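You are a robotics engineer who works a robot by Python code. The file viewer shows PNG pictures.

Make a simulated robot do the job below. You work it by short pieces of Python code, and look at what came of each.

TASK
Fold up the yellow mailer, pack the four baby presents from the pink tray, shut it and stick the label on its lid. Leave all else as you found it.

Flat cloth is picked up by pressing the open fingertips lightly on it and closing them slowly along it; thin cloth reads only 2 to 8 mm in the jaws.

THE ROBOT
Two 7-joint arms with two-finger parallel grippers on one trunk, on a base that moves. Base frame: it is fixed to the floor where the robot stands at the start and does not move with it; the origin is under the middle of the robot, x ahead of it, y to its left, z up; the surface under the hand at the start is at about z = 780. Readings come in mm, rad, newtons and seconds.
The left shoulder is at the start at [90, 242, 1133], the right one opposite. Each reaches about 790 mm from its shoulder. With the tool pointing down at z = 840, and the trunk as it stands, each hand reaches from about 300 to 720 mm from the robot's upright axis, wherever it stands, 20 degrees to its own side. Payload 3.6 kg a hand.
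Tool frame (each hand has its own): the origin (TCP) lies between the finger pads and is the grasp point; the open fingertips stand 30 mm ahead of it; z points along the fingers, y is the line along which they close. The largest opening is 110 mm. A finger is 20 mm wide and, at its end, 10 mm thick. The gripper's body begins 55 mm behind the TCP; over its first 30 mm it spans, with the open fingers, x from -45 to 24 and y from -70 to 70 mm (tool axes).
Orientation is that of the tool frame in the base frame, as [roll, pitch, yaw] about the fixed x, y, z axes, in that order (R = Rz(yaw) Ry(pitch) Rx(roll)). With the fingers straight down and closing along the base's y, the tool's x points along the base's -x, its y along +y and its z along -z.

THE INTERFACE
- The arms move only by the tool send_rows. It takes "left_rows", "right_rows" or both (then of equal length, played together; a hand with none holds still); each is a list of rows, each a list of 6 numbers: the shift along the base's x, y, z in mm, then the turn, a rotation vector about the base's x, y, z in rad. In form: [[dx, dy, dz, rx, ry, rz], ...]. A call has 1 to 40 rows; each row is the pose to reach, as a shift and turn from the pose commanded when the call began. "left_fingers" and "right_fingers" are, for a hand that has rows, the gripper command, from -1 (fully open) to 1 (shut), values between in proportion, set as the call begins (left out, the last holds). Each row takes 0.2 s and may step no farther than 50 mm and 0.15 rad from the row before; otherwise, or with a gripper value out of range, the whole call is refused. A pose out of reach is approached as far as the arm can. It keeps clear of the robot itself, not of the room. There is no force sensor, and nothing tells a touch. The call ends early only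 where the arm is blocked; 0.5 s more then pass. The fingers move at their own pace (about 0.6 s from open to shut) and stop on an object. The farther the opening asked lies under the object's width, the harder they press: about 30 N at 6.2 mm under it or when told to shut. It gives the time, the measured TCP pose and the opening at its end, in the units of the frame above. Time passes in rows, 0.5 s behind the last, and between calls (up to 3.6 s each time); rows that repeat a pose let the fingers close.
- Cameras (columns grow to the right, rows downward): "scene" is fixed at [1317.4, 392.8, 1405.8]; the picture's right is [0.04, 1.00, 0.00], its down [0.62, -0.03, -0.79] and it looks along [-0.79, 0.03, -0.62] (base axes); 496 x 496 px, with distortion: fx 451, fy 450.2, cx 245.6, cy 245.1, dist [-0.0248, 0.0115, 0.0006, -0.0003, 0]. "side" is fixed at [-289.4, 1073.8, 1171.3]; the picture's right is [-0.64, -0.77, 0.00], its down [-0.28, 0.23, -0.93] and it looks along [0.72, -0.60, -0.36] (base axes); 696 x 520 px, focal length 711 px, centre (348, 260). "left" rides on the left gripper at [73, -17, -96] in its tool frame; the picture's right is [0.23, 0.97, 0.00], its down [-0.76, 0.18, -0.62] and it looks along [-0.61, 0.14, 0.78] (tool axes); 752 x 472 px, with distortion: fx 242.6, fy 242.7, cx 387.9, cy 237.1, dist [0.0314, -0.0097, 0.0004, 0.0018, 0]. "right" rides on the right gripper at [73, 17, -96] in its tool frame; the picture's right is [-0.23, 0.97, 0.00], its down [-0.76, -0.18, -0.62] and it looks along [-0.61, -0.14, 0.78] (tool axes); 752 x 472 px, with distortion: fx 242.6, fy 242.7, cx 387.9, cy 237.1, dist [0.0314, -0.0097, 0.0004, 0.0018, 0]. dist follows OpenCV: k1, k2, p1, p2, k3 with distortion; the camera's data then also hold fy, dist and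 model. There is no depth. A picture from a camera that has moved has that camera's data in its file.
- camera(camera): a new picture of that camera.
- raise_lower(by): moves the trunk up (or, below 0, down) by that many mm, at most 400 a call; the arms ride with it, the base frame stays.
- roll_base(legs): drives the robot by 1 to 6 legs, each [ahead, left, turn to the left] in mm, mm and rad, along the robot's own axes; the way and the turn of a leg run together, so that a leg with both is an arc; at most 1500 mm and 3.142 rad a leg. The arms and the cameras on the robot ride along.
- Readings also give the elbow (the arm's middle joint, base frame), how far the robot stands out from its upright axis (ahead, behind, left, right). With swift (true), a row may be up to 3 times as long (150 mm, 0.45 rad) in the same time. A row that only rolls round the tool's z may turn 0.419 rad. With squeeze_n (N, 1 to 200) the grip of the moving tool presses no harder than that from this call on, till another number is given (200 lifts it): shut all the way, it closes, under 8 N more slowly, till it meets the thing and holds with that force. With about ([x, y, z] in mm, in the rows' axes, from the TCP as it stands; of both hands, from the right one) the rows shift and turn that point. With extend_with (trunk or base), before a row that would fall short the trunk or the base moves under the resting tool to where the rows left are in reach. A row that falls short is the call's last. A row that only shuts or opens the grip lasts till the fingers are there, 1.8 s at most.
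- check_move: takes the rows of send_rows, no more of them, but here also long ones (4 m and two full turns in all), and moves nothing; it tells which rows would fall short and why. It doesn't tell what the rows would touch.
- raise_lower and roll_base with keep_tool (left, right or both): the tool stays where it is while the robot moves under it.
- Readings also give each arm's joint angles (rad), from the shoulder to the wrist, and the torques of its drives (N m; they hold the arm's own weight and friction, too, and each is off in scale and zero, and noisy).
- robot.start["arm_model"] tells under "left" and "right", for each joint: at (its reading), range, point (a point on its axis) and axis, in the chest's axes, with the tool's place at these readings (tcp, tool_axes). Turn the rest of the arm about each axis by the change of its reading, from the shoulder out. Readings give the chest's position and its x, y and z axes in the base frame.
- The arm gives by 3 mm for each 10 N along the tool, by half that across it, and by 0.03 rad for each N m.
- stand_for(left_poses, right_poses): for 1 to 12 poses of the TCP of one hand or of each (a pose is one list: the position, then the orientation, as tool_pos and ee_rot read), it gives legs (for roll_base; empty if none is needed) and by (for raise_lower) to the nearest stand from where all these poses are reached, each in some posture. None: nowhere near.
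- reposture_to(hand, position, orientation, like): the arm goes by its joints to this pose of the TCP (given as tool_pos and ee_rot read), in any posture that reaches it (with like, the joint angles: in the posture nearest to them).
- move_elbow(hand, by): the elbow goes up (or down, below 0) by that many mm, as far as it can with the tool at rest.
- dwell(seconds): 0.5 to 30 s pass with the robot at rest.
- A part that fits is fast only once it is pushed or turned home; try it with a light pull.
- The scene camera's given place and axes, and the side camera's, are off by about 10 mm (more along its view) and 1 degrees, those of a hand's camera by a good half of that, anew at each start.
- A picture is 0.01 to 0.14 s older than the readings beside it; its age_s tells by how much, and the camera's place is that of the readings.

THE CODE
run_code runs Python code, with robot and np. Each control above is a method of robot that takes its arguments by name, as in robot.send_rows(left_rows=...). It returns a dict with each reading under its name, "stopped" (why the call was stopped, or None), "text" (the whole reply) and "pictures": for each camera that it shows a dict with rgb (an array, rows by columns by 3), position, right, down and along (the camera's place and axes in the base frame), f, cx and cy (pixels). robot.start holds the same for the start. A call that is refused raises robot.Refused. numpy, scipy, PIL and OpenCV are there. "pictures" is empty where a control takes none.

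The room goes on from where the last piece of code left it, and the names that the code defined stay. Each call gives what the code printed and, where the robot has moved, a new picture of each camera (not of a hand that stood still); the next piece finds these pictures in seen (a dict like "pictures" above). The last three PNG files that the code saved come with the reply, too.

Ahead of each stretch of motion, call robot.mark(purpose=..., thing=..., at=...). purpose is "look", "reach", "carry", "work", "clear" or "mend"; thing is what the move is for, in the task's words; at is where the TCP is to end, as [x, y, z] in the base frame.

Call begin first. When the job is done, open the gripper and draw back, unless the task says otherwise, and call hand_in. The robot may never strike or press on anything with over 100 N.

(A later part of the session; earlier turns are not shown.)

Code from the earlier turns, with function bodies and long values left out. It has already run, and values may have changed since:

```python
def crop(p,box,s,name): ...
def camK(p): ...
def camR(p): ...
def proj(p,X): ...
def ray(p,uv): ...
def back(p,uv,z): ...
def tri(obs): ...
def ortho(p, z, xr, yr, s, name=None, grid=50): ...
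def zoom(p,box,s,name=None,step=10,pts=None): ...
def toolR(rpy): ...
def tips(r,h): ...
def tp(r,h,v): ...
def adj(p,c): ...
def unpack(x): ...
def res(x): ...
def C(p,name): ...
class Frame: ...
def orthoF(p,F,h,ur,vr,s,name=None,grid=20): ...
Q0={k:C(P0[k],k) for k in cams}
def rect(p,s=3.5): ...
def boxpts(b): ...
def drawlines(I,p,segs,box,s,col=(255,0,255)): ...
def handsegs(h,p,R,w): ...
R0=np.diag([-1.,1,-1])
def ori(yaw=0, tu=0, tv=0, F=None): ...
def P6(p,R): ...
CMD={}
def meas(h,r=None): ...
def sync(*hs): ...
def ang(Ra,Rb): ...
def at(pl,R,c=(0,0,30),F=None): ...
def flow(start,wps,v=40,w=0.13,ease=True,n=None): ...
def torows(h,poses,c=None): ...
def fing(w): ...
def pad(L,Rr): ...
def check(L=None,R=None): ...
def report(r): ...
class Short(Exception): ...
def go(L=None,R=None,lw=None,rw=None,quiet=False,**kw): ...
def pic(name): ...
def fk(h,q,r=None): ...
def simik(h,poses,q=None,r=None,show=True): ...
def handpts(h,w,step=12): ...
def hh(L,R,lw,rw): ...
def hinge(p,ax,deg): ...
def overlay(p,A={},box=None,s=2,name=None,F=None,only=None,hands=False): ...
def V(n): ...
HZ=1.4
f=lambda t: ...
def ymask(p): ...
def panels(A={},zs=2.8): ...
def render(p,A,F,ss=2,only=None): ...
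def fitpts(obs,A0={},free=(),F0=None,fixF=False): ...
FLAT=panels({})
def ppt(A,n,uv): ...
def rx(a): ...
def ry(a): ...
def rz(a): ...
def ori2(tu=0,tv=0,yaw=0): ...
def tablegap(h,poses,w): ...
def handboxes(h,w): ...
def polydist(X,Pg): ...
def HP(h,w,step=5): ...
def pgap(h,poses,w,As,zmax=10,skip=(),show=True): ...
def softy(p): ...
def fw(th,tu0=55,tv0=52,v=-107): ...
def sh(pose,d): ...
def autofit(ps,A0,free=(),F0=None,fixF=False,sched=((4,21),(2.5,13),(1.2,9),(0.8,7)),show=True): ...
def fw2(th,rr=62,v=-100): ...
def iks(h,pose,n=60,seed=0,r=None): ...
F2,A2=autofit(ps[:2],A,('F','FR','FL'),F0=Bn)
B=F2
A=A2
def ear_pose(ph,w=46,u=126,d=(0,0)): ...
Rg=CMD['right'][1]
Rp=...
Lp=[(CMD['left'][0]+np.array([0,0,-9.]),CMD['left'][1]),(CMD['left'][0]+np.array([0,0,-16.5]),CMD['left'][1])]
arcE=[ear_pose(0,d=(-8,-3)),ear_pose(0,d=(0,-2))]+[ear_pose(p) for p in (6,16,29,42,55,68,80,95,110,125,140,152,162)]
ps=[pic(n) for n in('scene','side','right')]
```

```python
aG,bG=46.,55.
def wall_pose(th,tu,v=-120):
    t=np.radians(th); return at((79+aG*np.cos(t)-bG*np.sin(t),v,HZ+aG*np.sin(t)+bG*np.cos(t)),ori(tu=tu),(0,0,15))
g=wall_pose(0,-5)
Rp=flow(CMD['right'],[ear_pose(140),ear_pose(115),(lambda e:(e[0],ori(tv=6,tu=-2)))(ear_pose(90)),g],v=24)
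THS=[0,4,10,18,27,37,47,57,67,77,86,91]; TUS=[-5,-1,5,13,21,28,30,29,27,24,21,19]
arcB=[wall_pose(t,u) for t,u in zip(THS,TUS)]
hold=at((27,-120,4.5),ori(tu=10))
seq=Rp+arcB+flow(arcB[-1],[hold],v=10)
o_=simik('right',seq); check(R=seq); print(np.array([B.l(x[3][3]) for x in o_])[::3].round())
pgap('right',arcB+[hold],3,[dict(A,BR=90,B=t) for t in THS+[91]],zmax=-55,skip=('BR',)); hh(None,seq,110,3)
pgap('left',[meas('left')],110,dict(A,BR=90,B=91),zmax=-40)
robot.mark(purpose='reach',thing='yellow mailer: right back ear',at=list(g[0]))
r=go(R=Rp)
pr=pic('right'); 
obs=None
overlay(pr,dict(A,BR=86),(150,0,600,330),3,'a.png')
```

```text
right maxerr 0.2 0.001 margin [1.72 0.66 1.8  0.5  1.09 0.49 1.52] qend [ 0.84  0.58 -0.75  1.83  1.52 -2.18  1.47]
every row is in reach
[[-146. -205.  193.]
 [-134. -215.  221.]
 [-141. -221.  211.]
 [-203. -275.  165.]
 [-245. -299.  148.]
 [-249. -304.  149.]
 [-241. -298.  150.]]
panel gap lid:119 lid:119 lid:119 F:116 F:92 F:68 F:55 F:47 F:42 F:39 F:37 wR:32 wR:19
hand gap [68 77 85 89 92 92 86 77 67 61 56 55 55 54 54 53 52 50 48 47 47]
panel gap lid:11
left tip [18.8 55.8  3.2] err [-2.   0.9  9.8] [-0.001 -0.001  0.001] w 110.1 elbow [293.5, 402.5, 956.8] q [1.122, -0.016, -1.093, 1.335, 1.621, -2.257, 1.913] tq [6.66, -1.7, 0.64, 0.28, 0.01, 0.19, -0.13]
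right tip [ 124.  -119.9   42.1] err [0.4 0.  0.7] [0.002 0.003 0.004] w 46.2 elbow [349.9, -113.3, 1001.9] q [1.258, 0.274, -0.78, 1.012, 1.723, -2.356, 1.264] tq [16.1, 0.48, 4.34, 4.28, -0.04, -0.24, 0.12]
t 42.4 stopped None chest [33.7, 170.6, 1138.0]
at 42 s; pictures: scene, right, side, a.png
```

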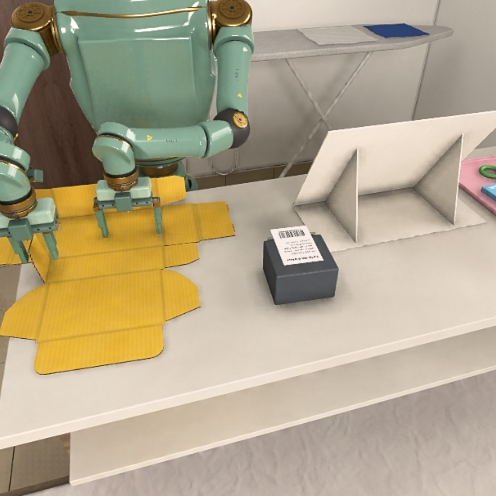

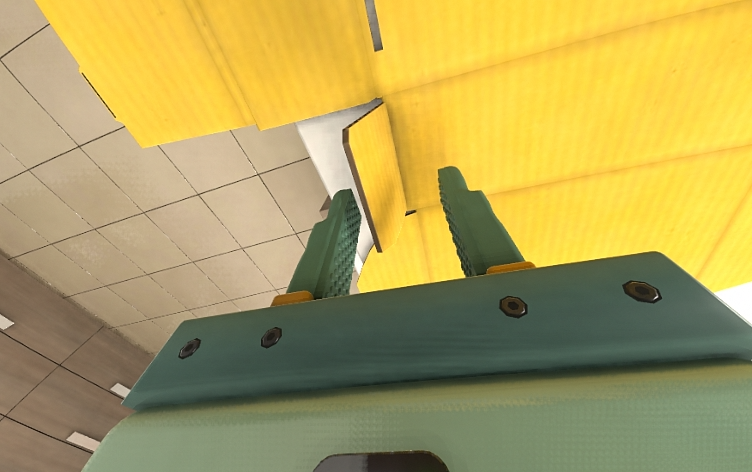

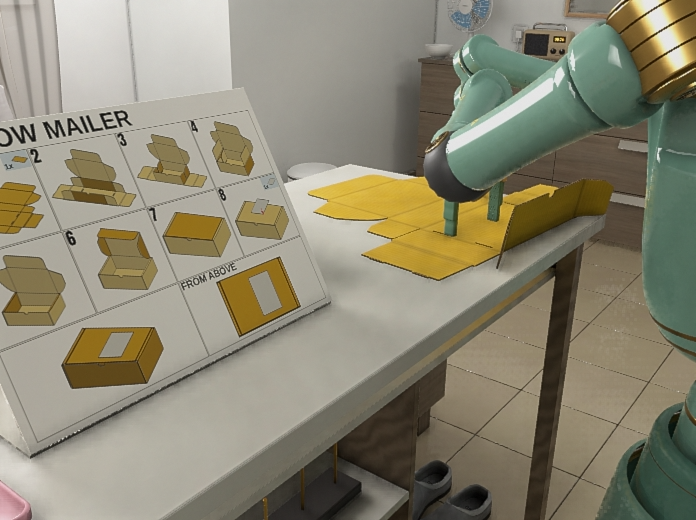

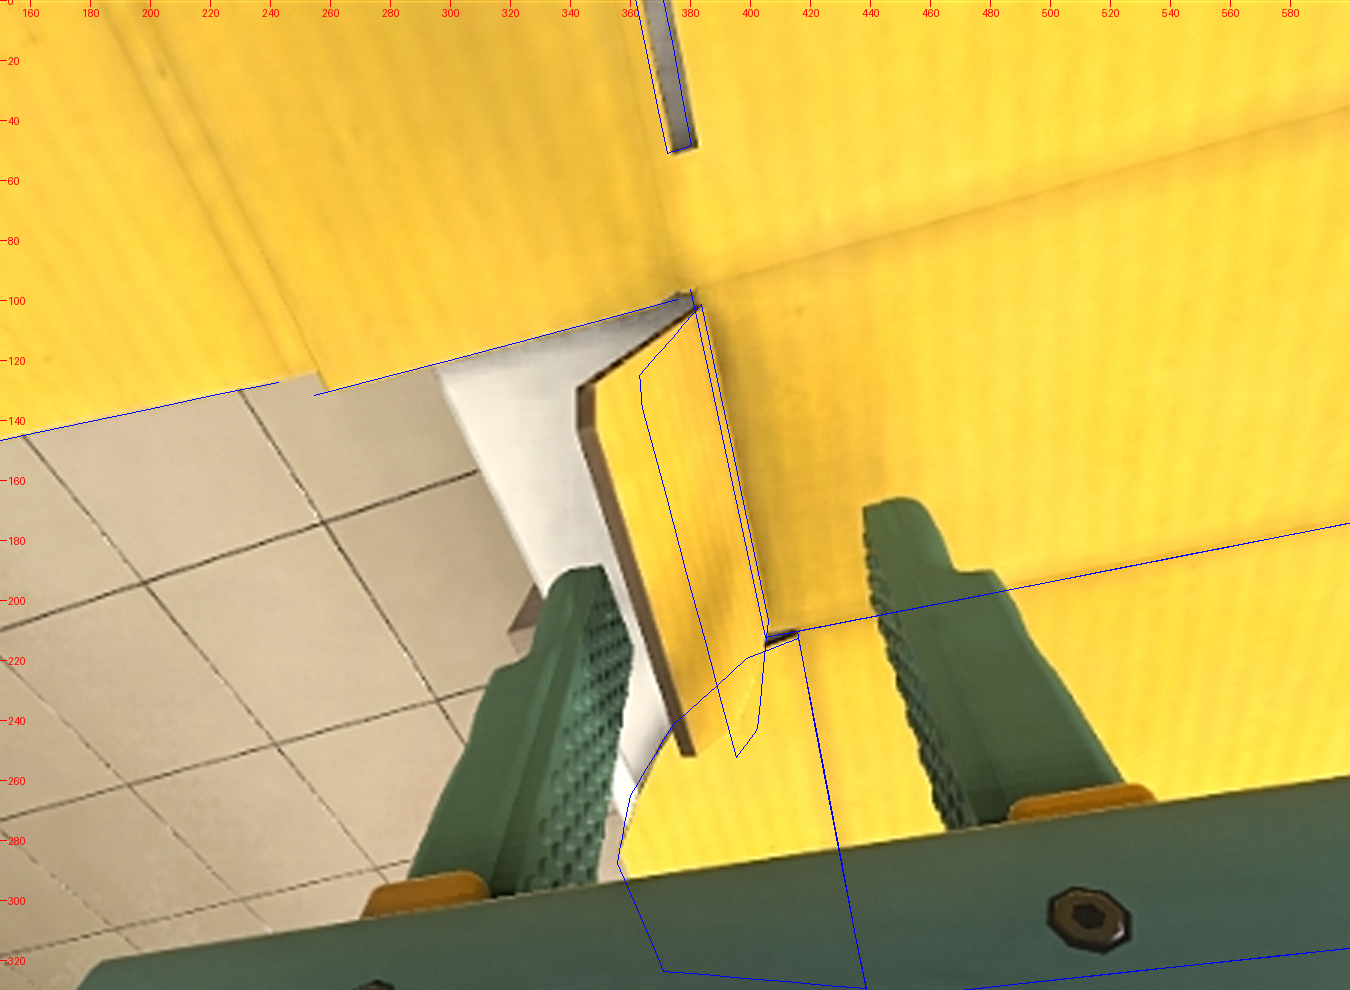

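```python
robot.mark(purpose='work',thing='yellow mailer: raise back wall',at=list(hold[0]))
go(R=[g],rw=0,squeeze_n=11,quiet=True)
r=go([(CMD['left'][0]+np.array([0,0,-2.5]),CMD['left'][1])],[g])
assert r['right_width']<4.5
r=go(R=arcB[1:6])
ps=[pic(n) for n in('scene','side','right')]
F2,A2=autofit(ps[:2],dict(A,BR=90,B=35),('B','lid'))
overlay(ps[2],A2,(0,0,752,370),2,'a.png',F2); overlay(ps[0],A2,(0,130,260,350),5,'b.png',F2,hands=True)
```

```text
left tip [18.9 55.8  3.2] err [-2.   0.9 12.3] [-0.001 -0.003  0.001] w 110.1 elbow [293.0, 402.8, 958.2] q [1.122, -0.017, -1.093, 1.332, 1.618, -2.255, 1.911] tq [4.38, -0.93, -1.04, -0.74, 0.04, 0.19, -0.01]
right tip [ 124.3 -119.3   43.7] err [0.5 0.6 2.3] [ 0.004 -0.003 -0.002] w 2.5 elbow [347.2, -114.2, 1004.9] q [1.257, 0.276, -0.778, 1.018, 1.717, -2.349, 1.265] tq [16.22, 0.05, 4.36, 4.2, 0.26, -0.48, 0.05]
t 46.3 stopped None chest [33.2, 170.7, 1138.2]
left tip [18.2 55.7  3.2] err [-2.6  0.7 12.3] [ 0.002  0.001 -0.006] w 110.1 elbow [294.6, 399.7, 957.3] q [1.124, -0.017, -1.093, 1.332, 1.625, -2.26, 1.908] tq [5.32, -0.57, -0.32, -0.7, -0.72, 0.21, 0.09]
right tip [  91.7 -121.2   61.4] err [ 1.7 -1.1  1.4] [ 0.001 -0.01  -0.004] w 2.6 elbow [266.5, -205.3, 930.9] q [0.859, 0.562, -0.674, 1.883, 1.213, -1.97, 1.318] tq [9.07, 1.39, 3.03, 3.6, 1.15, -0.35, 0.04]
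t 47.8 stopped None chest [31.7, 171.1, 1137.5]
frame [445.9 113.2 780. ] 7.77 {'B': 33.0, 'lid': -1.0}
at 48 s; pictures: scene, right, side, a.png, b.png
```

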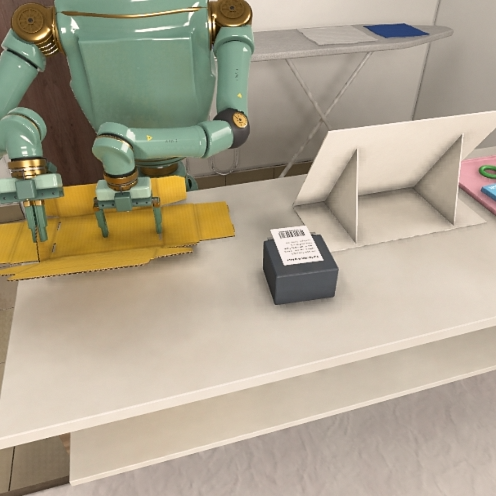

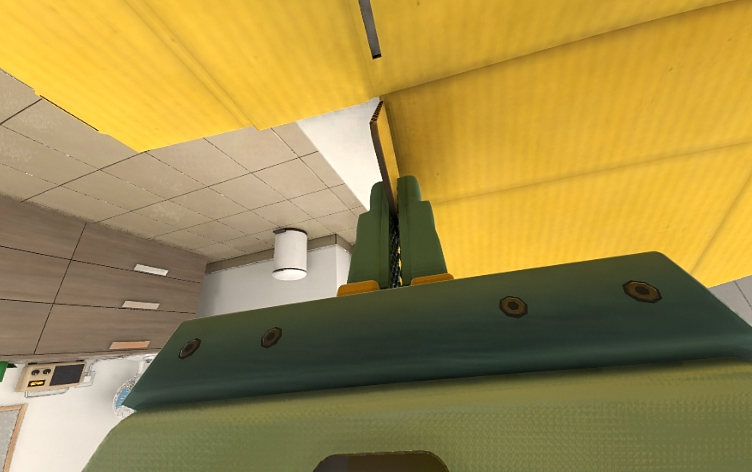

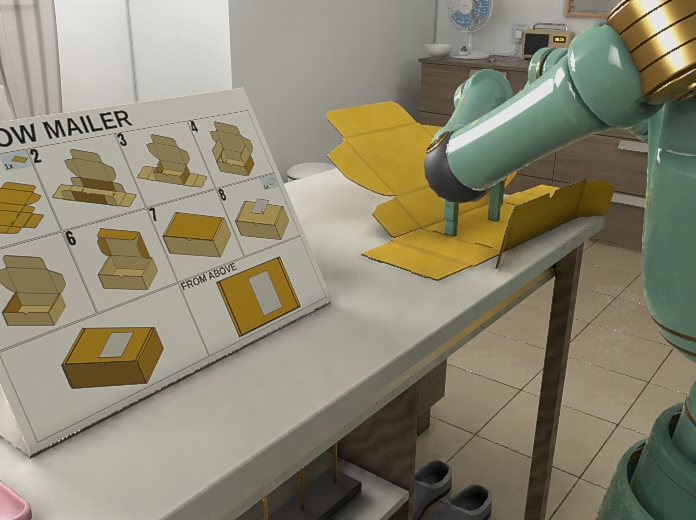

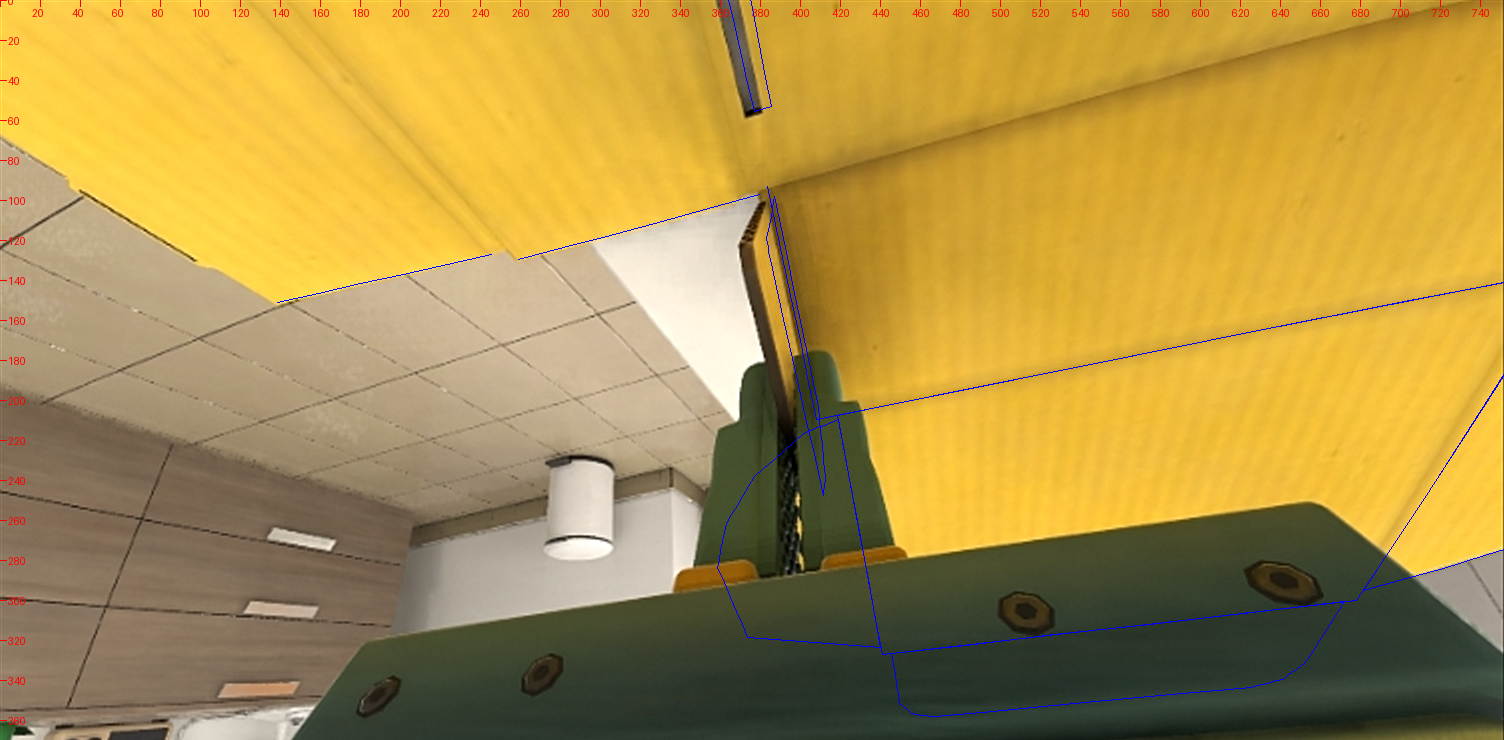

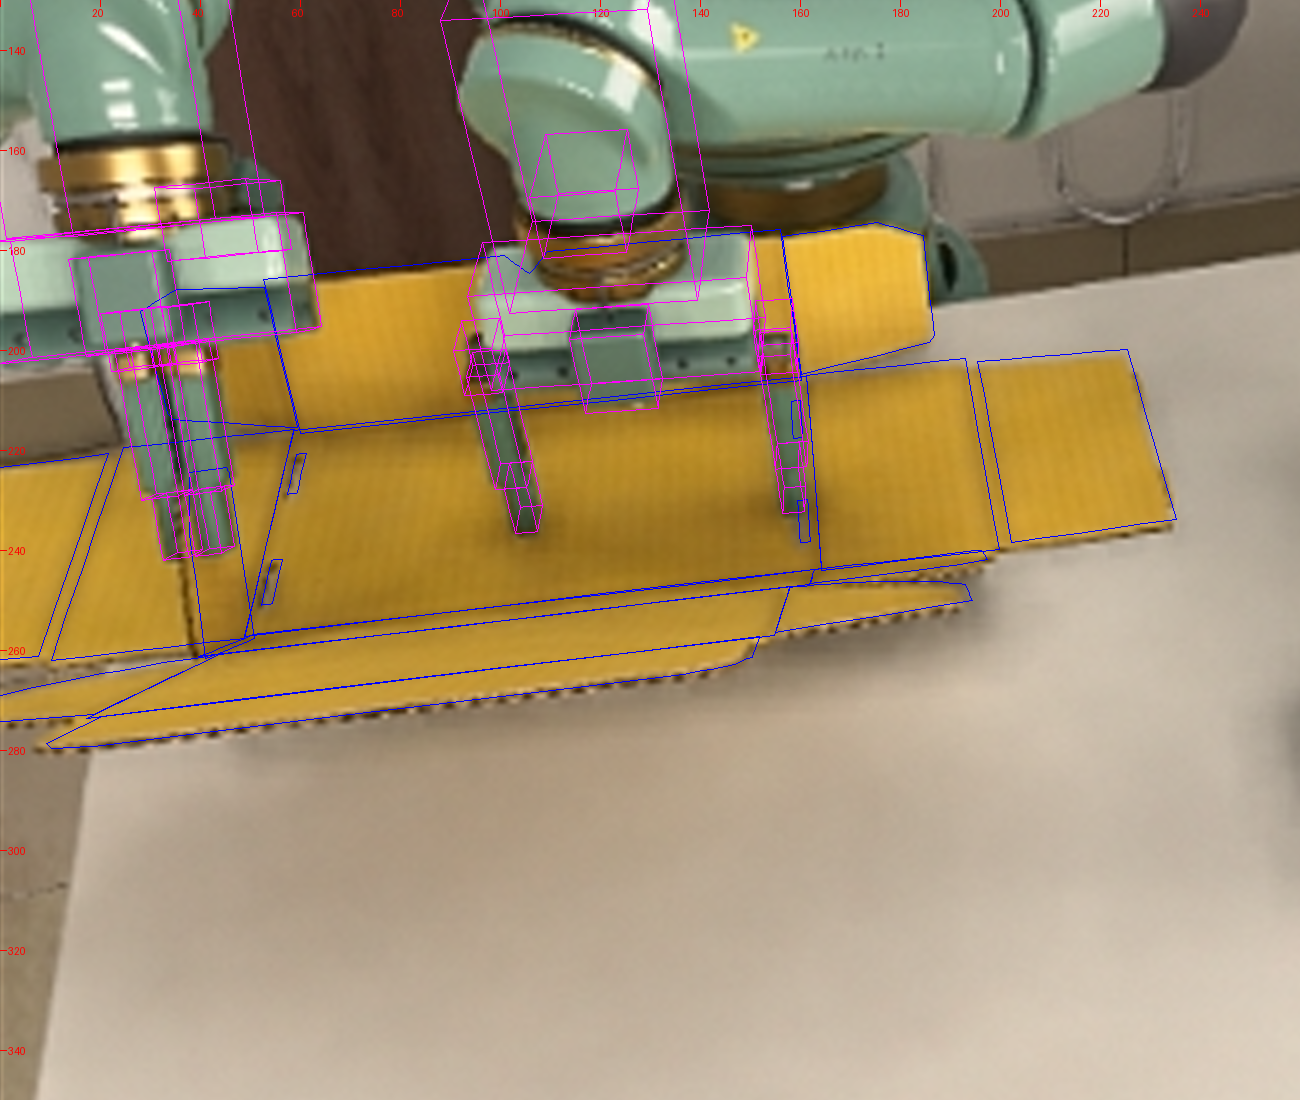

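```python
r=go(R=arcB[6:])
ps=[pic(n) for n in('scene','side','right','left')]
F2,A2=autofit(ps[:2],dict(A,BR=90,B=84),('B','lid'))
overlay(ps[2],A2,(0,0,752,370),2,'a.png',F2); overlay(ps[3],A2,(0,0,752,370),2,'b.png',F2); overlay(ps[1],A2,(330,30,630,300),4,'c.png',F2,hands=True)
```

```text
left tip [18.4 55.1  3.2] err [-2.4  0.2 12.3] [ 0.001 -0.    -0.007] w 110.1 elbow [292.5, 398.3, 955.2] q [1.124, -0.017, -1.093, 1.332, 1.621, -2.257, 1.904] tq [4.86, -0.48, -0.29, -0.64, -0.29, 0.36, 0.21]
right tip [  28.9 -121.1   37.6] err [ 0.3 -1.   5.2] [-0.002 -0.018 -0.01 ] w 3.1 elbow [248.3, -223.3, 924.8] q [0.784, 0.623, -0.688, 2.005, 1.398, -2.142, 1.491] tq [7.7, 1.99, 2.94, 2.55, 0.81, -0.18, -0.08]
t 49.4 stopped None chest [31.7, 171.1, 1137.1]
frame [446.3 112.8 780. ] 7.49 {'B': 73.9, 'lid': 0.6}
at 49 s; pictures: scene, right, side, a.png, b.png, c.png
```

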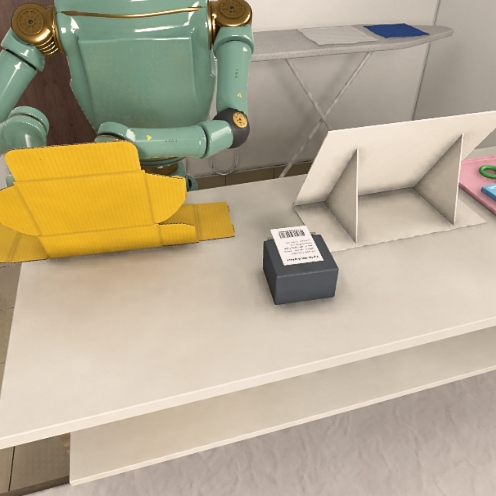

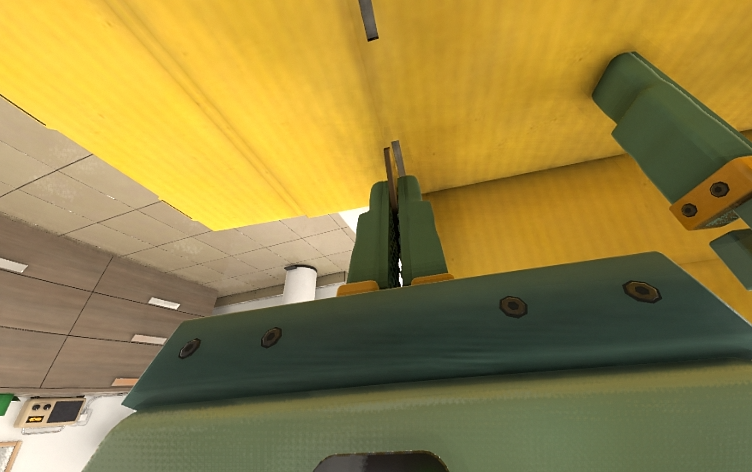

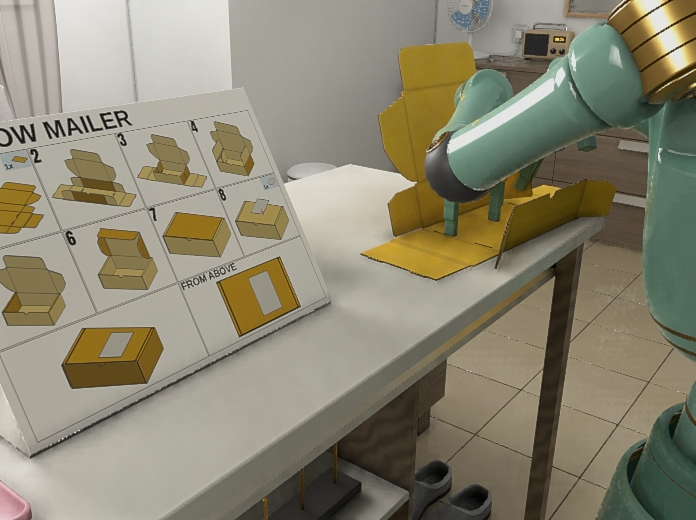

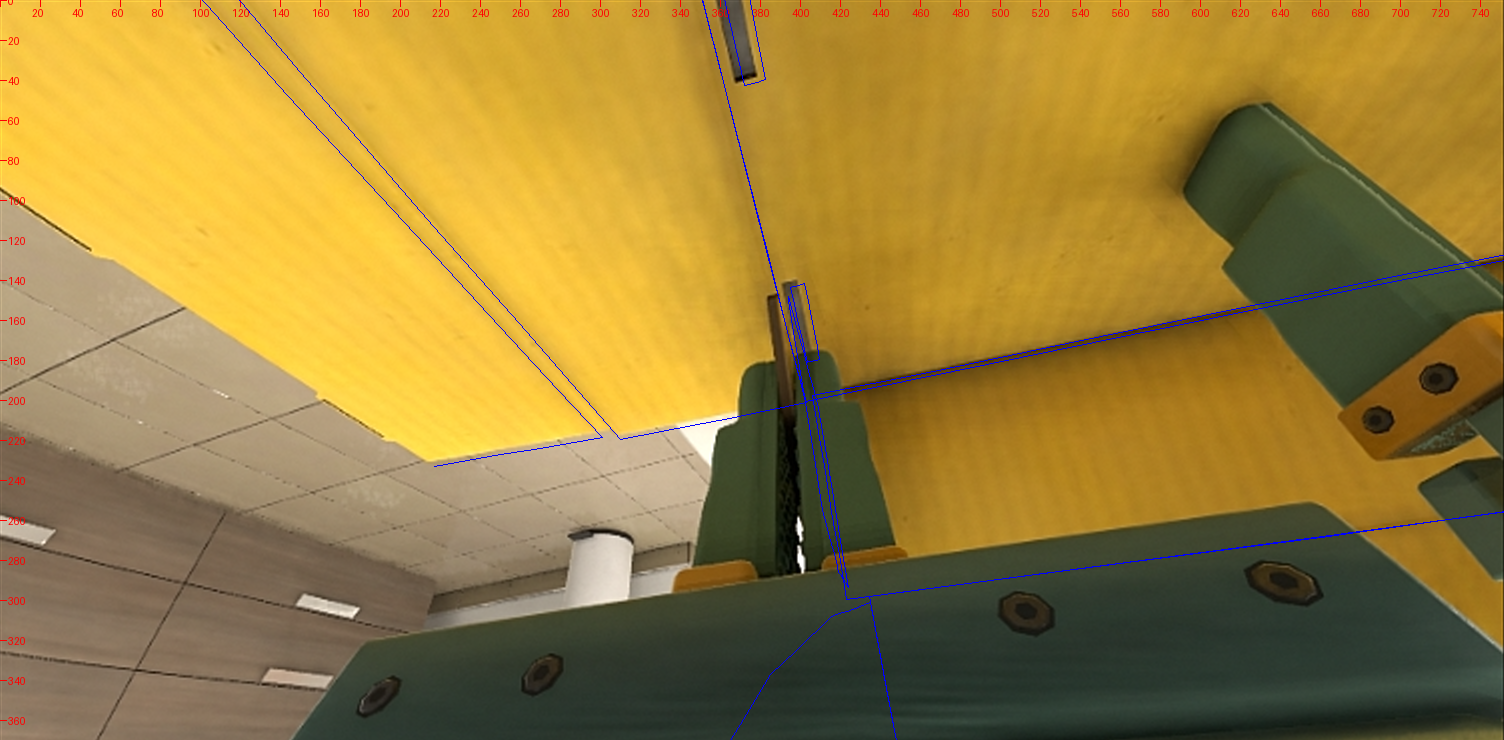

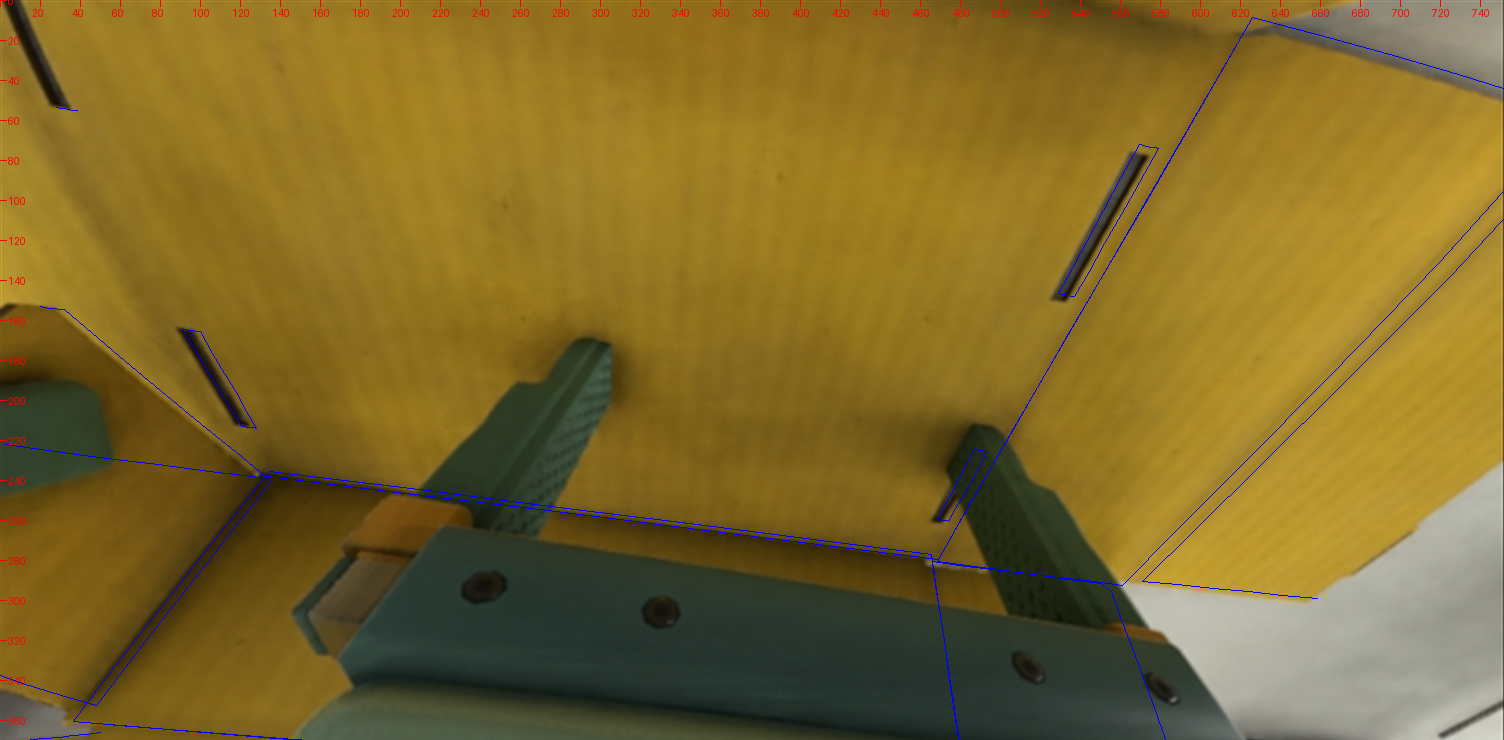

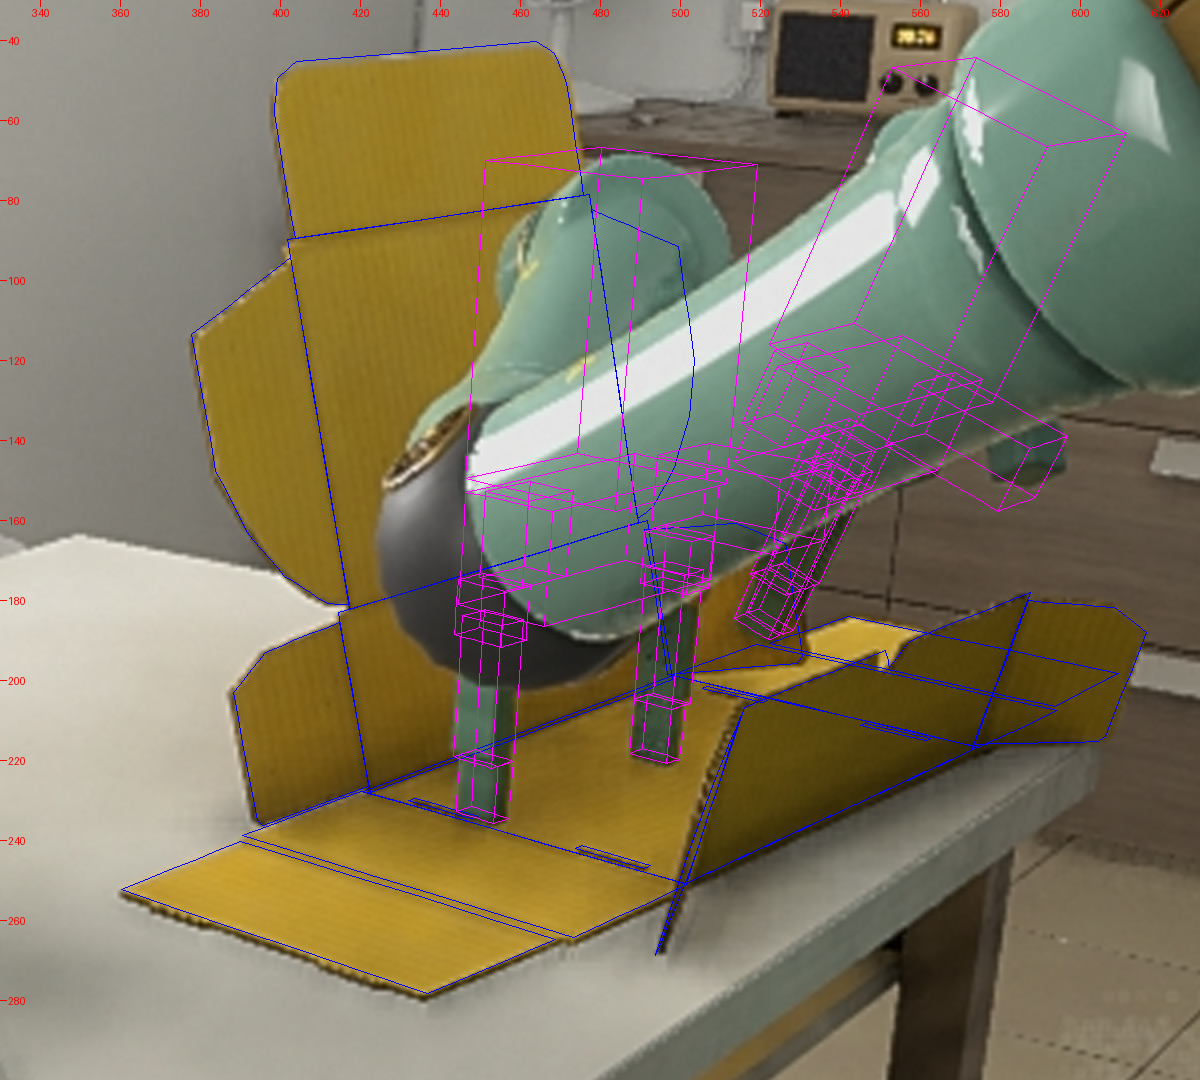

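```python
B=Frame(446.6,111.4,np.radians(7.6),780.)
print(B.l(meas('right')[0]+30*meas('right')[1][:,2]))
hold=at((23,-119.5,1.0),ori(tu=14))
Rp=flow(CMD['right'],[at((23,-119.5,19),ori(tu=17)),hold],v=9)
pgap('right',[hold],3,dict(A,BR=90,B=91),zmax=-55,skip=('BR',))
r=go(R=Rp)
ps=[pic(n) for n in('scene','side','right','left')]
F2,A2=autofit(ps[:2],dict(A,BR=90,B=88),('B','lid'))
overlay(ps[2],A2,(0,0,752,370),2,'a.png',F2); overlay(ps[3],A2,(0,0,752,370),2,'b.png',F2); overlay(ps[1],A2,(330,30,630,300),4,'c.png',F2,hands=True)
```

```text
[  33.318 -121.521   37.619]
panel gap F:16
left tip [21.  54.6  3.3] err [-2.1  0.2 12.4] [ 0.001 -0.005 -0.002] w 109.7 elbow [292.5, 398.3, 955.2] q [1.124, -0.017, -1.093, 1.33, 1.616, -2.253, 1.904] tq [4.53, -1.81, -0.91, -0.85, 0.06, 0.26, 0.01]
right tip [  19.9 -119.5    7.4] err [-3.3  0.   6.3] [ 0.001 -0.009 -0.003] w 3.1 elbow [243.4, -220.0, 922.0] q [0.77, 0.609, -0.717, 1.936, 1.429, -2.143, 1.489] tq [9.52, 1.32, 4.17, 1.63, -0.5, 0.36, -0.08]
t 50.7 stopped None chest [30.5, 171.2, 1136.6]
frame [447.2 112.3 780. ] 7.73 {'B': 89.0, 'lid': 2.3}
at 51 s; pictures: scene, right, side, a.png, b.png, c.png
```

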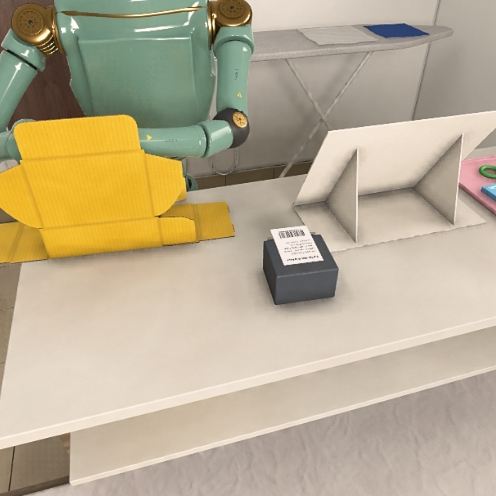

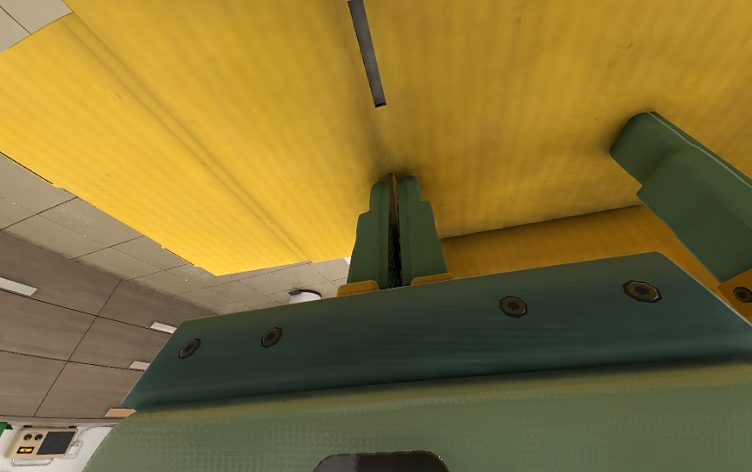

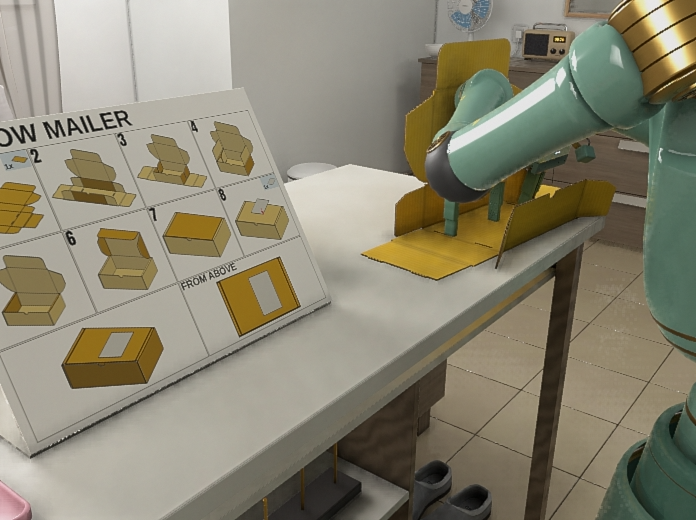

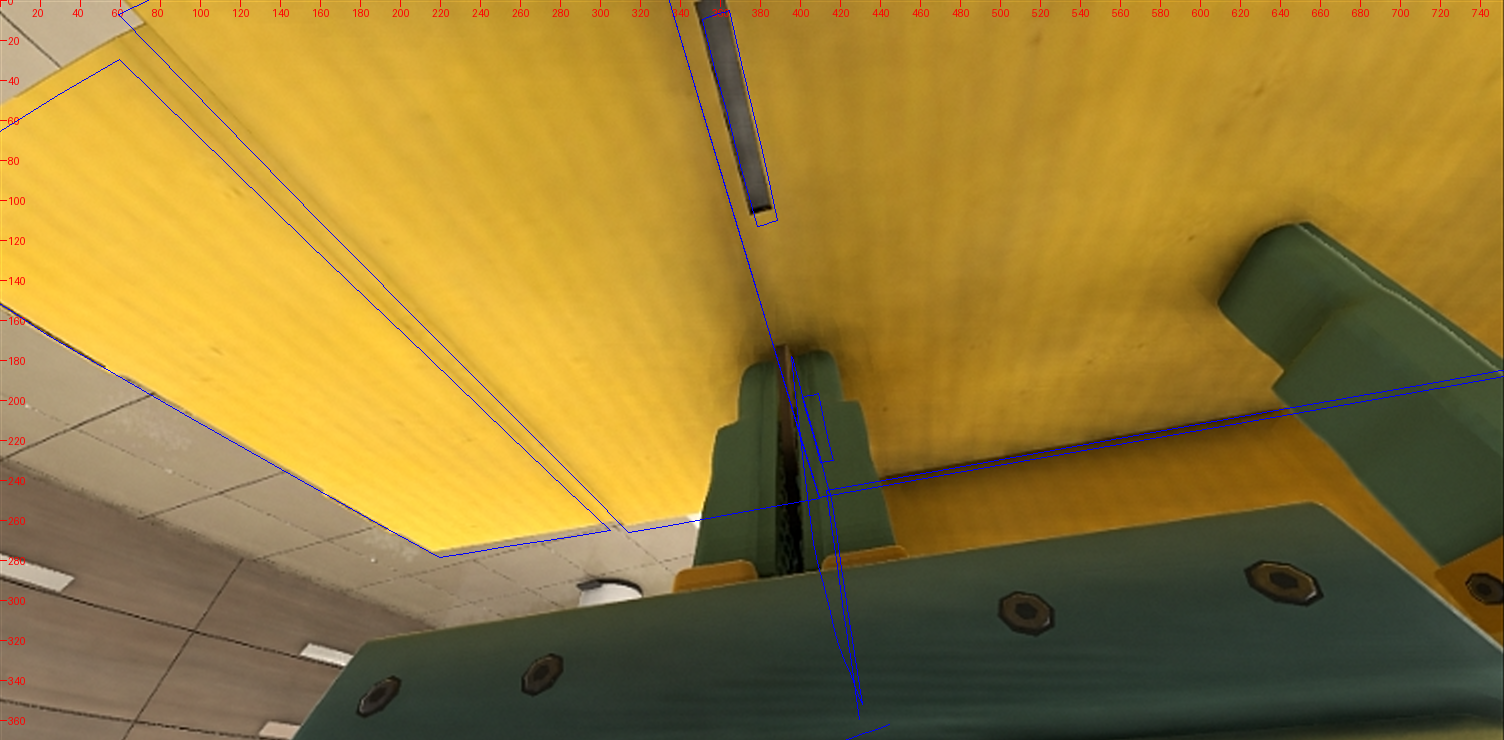

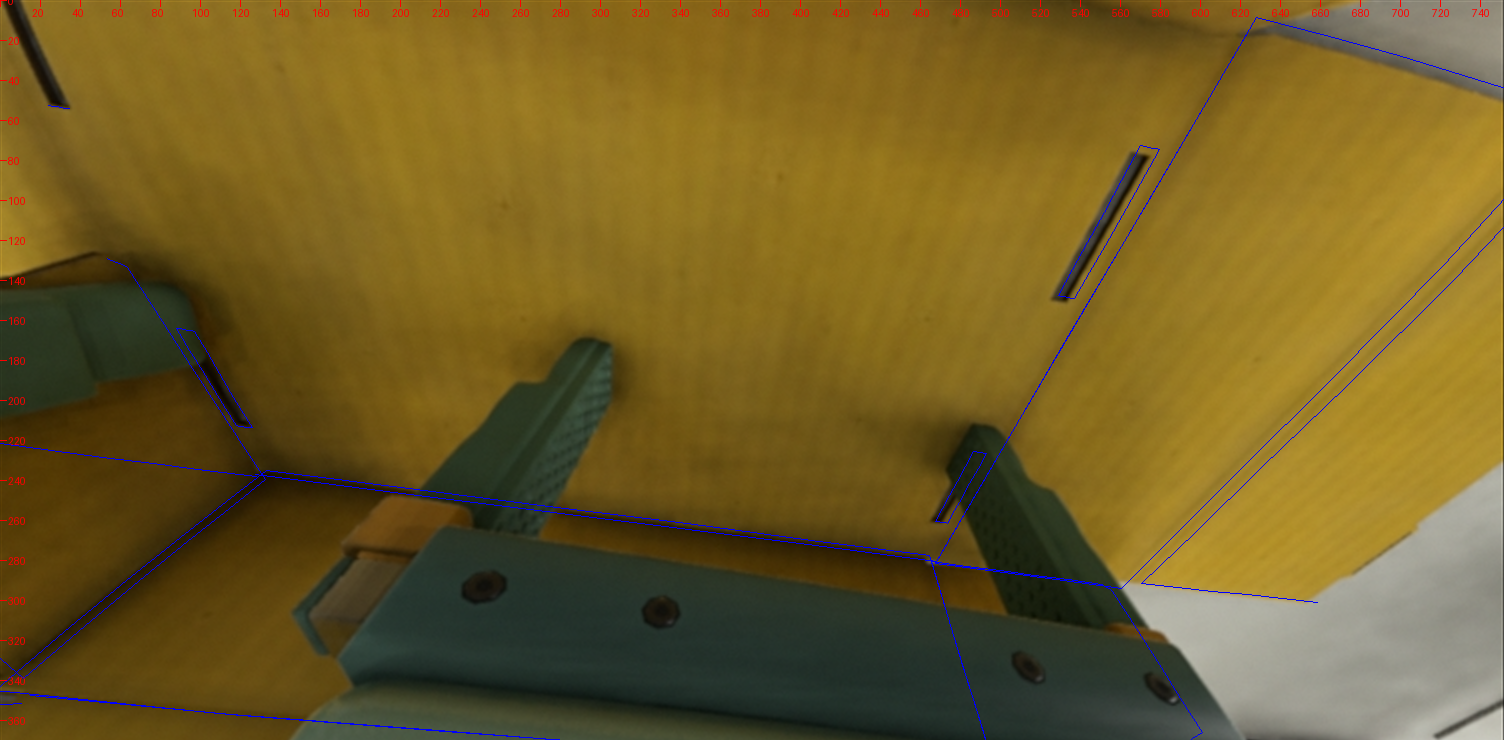

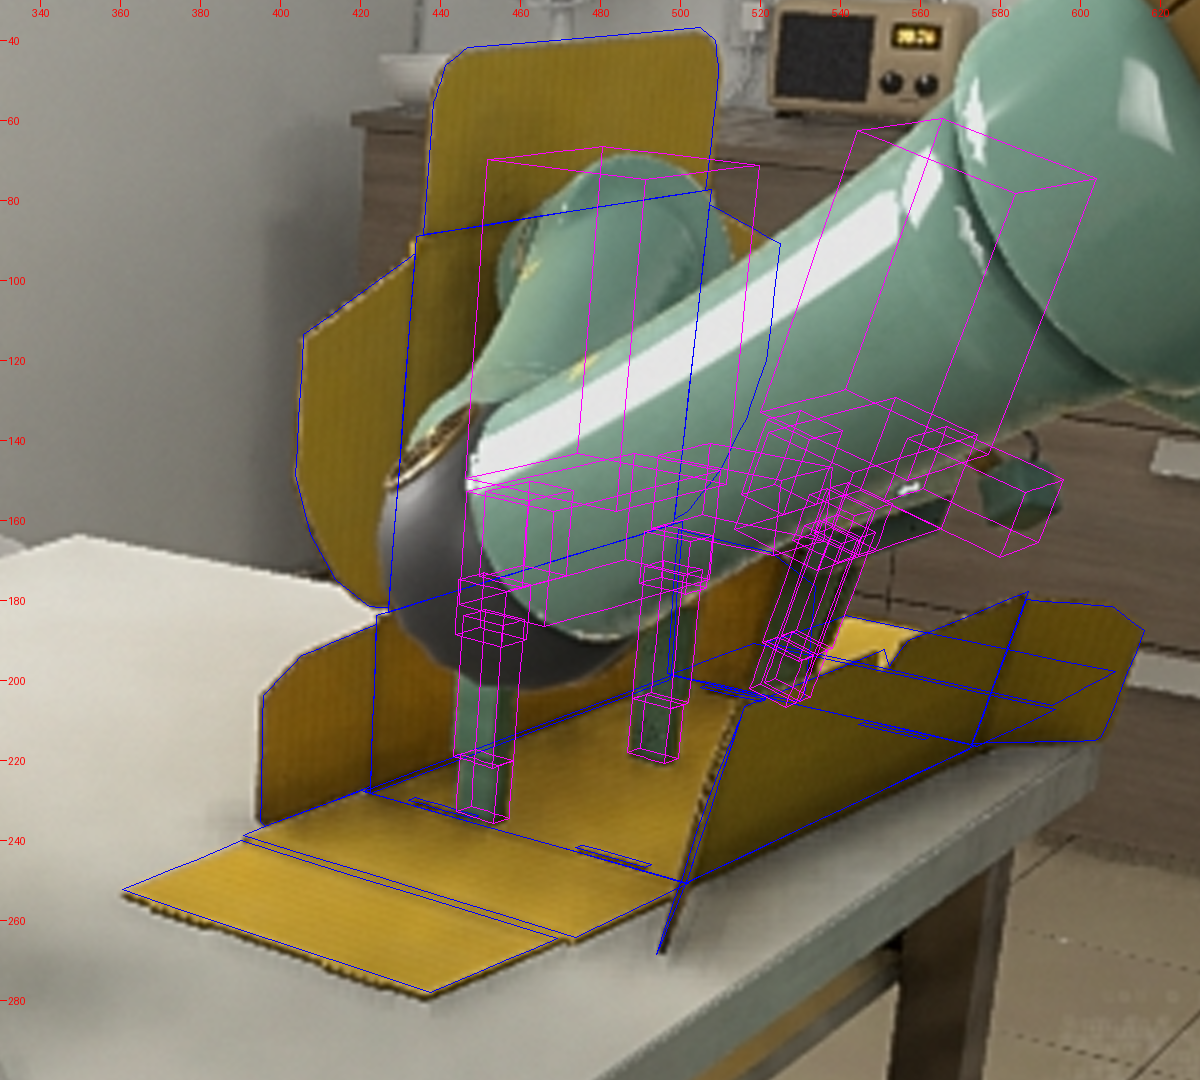

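```python
B=Frame(446.6,111.2,np.radians(7.7),780.); A=dict(F=77.5,FR=-25,FL=-23,B=90,BR=90,lid=1)
def pframe(A,n):
    X0=FLAT[n]; X=panels(A,HZ)[n]; M=np.linalg.lstsq(np.c_[X0[:,:2],np.ones(len(X0))],X,rcond=None)[0]
    return M,np.cross(M[0],M[1])   # M rows: du,dv,origin ; inner normal
def inpoly(Y,G):
    cnt=np.zeros(len(Y),int)
    for a,b in zip(G,np.roll(G,-1,0)):
        if abs(a[1]-b[1])>1e-9: cnt+=((a[1]>Y[:,1])!=(b[1]>Y[:,1]))&(Y[:,0]<a[0]+(Y[:,1]-a[1])*(b[0]-a[0])/(b[1]-a[1]))
    return cnt%2==1
def fingerpts(w,side):
    out=[]
    for s in([1,-1] if side==0 else [side]):
        for z in np.arange(-50,30.1,2.):
            t=(9.3 if z<29 else 8.3) if z>5 else 13.5
            out+=[(x,s*(w/2+y),z) for x,y in((-9.5,0),(9.5,0),(0,0),(-9.5,t-2),(9.5,t-2),(-7.5,t),(7.5,t),(0,t))]
    return np.array(out)
def push(A,n,uv,R,w=0,side=0,gap=0):
    "fingertip on the outer face of panel n near flat point uv"
    M,nn=pframe(A,n); P=np.r_[uv,1]@M; Rl=B.R.T@R
    c=np.array([0,side*(w/2+4),30]); X=(fingerpts(w,side)-c)@Rl.T+P
    Y=(X-M[2])@M[:2].T; ins=inpoly(Y,FLAT[n][:,:2]); d=((X-M[2])@nn)[ins].max()+HZ+gap
    return at(P-nn*d,R,c)
SH=np.array([[369,551,781],[511,584,1043],[418,989,1043],[276,956,781.]])
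def armgap(h,sim,As,show=True):
    out=[]
    for i,o in enumerate(sim):
        pts=o[3]; X=np.r_[np.linspace(pts[1],pts[3],8),np.linspace(pts[3],pts[5],12),pts[6:7]]
        A_=As[min(i,len(As)-1)] if isinstance(As,list) else As
        d={n:polydist(B.l(X),Pg).min()-50 for n,Pg in panels(A_,HZ).items() if n[0]!='s'}; d['sheet']=polydist(X,SH).min()-50
        n=min(d,key=d.get); out.append(f'{n}:{d[n]:.0f}')
    if show: print('arm gap',' '.join(out))
def sheetgap(h,poses,w):
    a=HP(h,w,10); print('sheet gap',[int(polydist(a@R.T+p,SH).min()) for p,R in poses])
def bl(ph,gap=0):
    R=ori(tv=np.interp(ph,[0,60,160],[-42,-40,-20]),tu=np.interp(ph,[0,60,160],[0,14,24]),yaw=np.interp(ph,[0,160],[-50,-50]))
    return push(dict(A,BL=ph),'BL',(79+42,120+54),R,gap=gap)
PH=[0,8,20,35,50,65,80,95,110,125,140,152,163]
arcL=[bl(p) for p in PH]
for p in arcL[::3]: print(B.l(p[0]+30*p[1][:,2]).round())
Lp=flow(CMD['left'],[at((18,58,25),ori()),at((5,110,75),ori(tu=8,tv=-12,yaw=-15)),at((30,215,62),ori(tv=-36,tu=5,yaw=-42)),at((98,222,48),bl(0)[1]),at((103,183,44),bl(0)[1])],v=36)
As=[A]*len(Lp)+[dict(A,BL=p) for p in PH]
sim=simik('left',Lp+arcL); check(L=Lp+arcL); armgap('left',sim,As); pgap('left',Lp+arcL,[110,80,45,10]+[0]*50,As,zmax=30,skip=('base',)); pgap('left',arcL,0,As[len(Lp):],zmax=30,skip=('BL',)); sheetgap('left',Lp+arcL,0); hh(Lp+arcL,None,0,3)
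```

```text
[ 92. 174.  43.]
[ 57. 171.  43.]
[ 28. 140.  43.]
[29. 97. 43.]
[52. 72. 43.]
left maxerr 0.1 0.001 margin [1.7  0.39 1.47 0.51 0.99 0.53 0.96] qend [ 0.74  0.07 -0.73  1.82  0.98 -2.    0.79]
every row is in reach
arm gap lid:6 tuck:12 lid:24 lid:36 wL:46 wL:45 wL:48 wL:65 wL:85 sheet:79 sheet:48 sheet:31 sheet:38 sheet:59 wL:55 wL:54 wL:54 wL:56 wL:59 wL:61 wL:59 wL:57 wL:57 wL:56 wL:52 wL:48 wL:42
panel gap oL:10 lid:16 lid:23 lid:32 wL:36 wL:33 wL:28 wL:39 BL:40 BL:36 BL:18 BL:23 BL:18 BL:7 BL:-1 BL:-1 BL:-1 BL:-1 BL:-1 BL:-1 BL:-1 BL:0 BL:-1 BL:-1 BL:-1 BL:-1 BL:-1
panel gap wL:17 wL:24 wL:20 wL:21 wL:27 wL:29 oL:33 oL:33 wL:27 wL:24 wL:18 wL:13 wL:6
sheet gap [337, 334, 321, 300, 273, 238, 196, 156, 121, 87, 46, 32, 42, 69, 79, 79, 84, 102, 126, 151, 178, 205, 230, 249, 267, 279, 287]
hand gap [ 62  66  80 105 135 166 203 239 260 271 279 285 275 250 238 238 234 228 217 207 194 180 163 144 126 115 106]
at 51 s; pictures: scene, side
```

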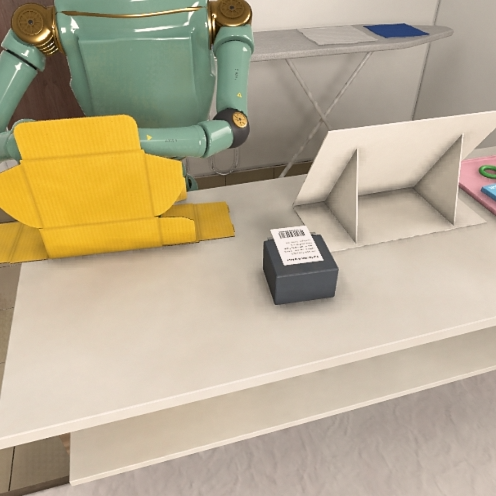

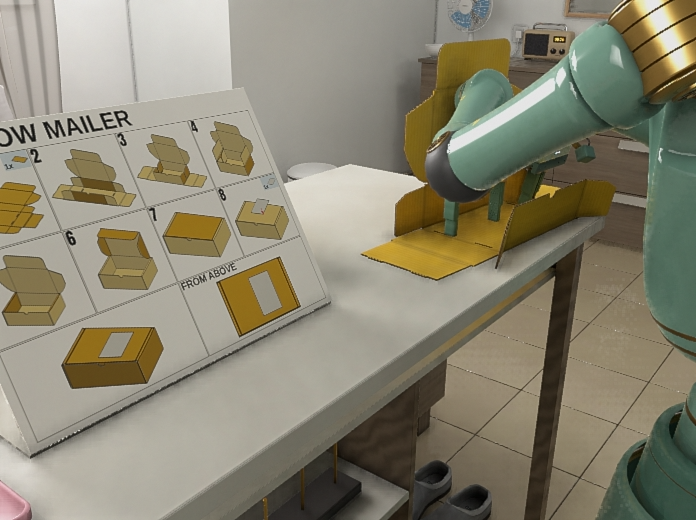

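```python
sc=Q0['scene']
b0=back(sc,[(274.8,304.3),(333.8,296),(262.8,268)],780)
for b,uv in zip(b0,[(276.2,277.2),(337.8,268.8),(263.3,240.5)]):
    zs=np.arange(780,900,.5); e=[np.linalg.norm(proj(sc,[b[0],b[1],z])[0]-uv) for z in zs]; print(b.round(1),zs[np.argmin(e)],min(e))
for z in(850,856):
    L4=back(sc,[(269.7,229.3),(305.3,225),(323.8,260),(283.7,265.7)],z); print(L4.round(1),np.linalg.norm(L4-np.roll(L4,1,0),axis=1).round(1))
print(B.l(L4).round())
LAB=L4
def bl(ph,gap=0):
    R=ori(tv=np.interp(ph,[0,60,160],[-42,-40,-20]),tu=np.interp(ph,[0,60,160],[0,14,29]),yaw=-50)
    return push(dict(A,BL=ph),'BL',(79+42,120+54),R,gap=gap)
arcL=[bl(p) for p in PH]
a=HP('left',0,10); print([int(polydist(a@R.T+p,LAB).min()) for p,R in Lp+arcL[:4]])
pgap('left',arcL,0,As[len(Lp):],zmax=30,skip=('BL',))
```

```text
[703.  471.5 780. ] 849.5 0.09568304319222676
[687.2 587.9 780. ] 850.0 0.5139377424819824
[597.5 457.2 780. ] 852.5 0.2493482378546887
[[557.5 473.3 850. ]
 [546.6 548.7 850. ]
 [660.5 566.  850. ]
 [672.6 488.6 850. ]] [116.1  76.2 115.3  78.4]
[[565.6 472.4 856. ]
 [554.8 547.  856. ]
 [667.5 564.1 856. ]
 [679.5 487.5 856. ]] [114.9  75.4 114.   77.5]
[[166. 342.  76.]
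 [166. 417.  76.]
 [280. 419.  76.]
 [281. 342.  76.]]
[261, 261, 255, 245, 228, 203, 173, 144, 121, 100, 67, 42, 41, 54, 66, 75, 89, 110]
panel gap wL:17 wL:24 wL:20 wL:21 wL:27 wL:29 oL:33 oL:33 wL:31 FL:28 FL:25 B:21 B:12
at 51 s; pictures: none, as the robot has not moved
```

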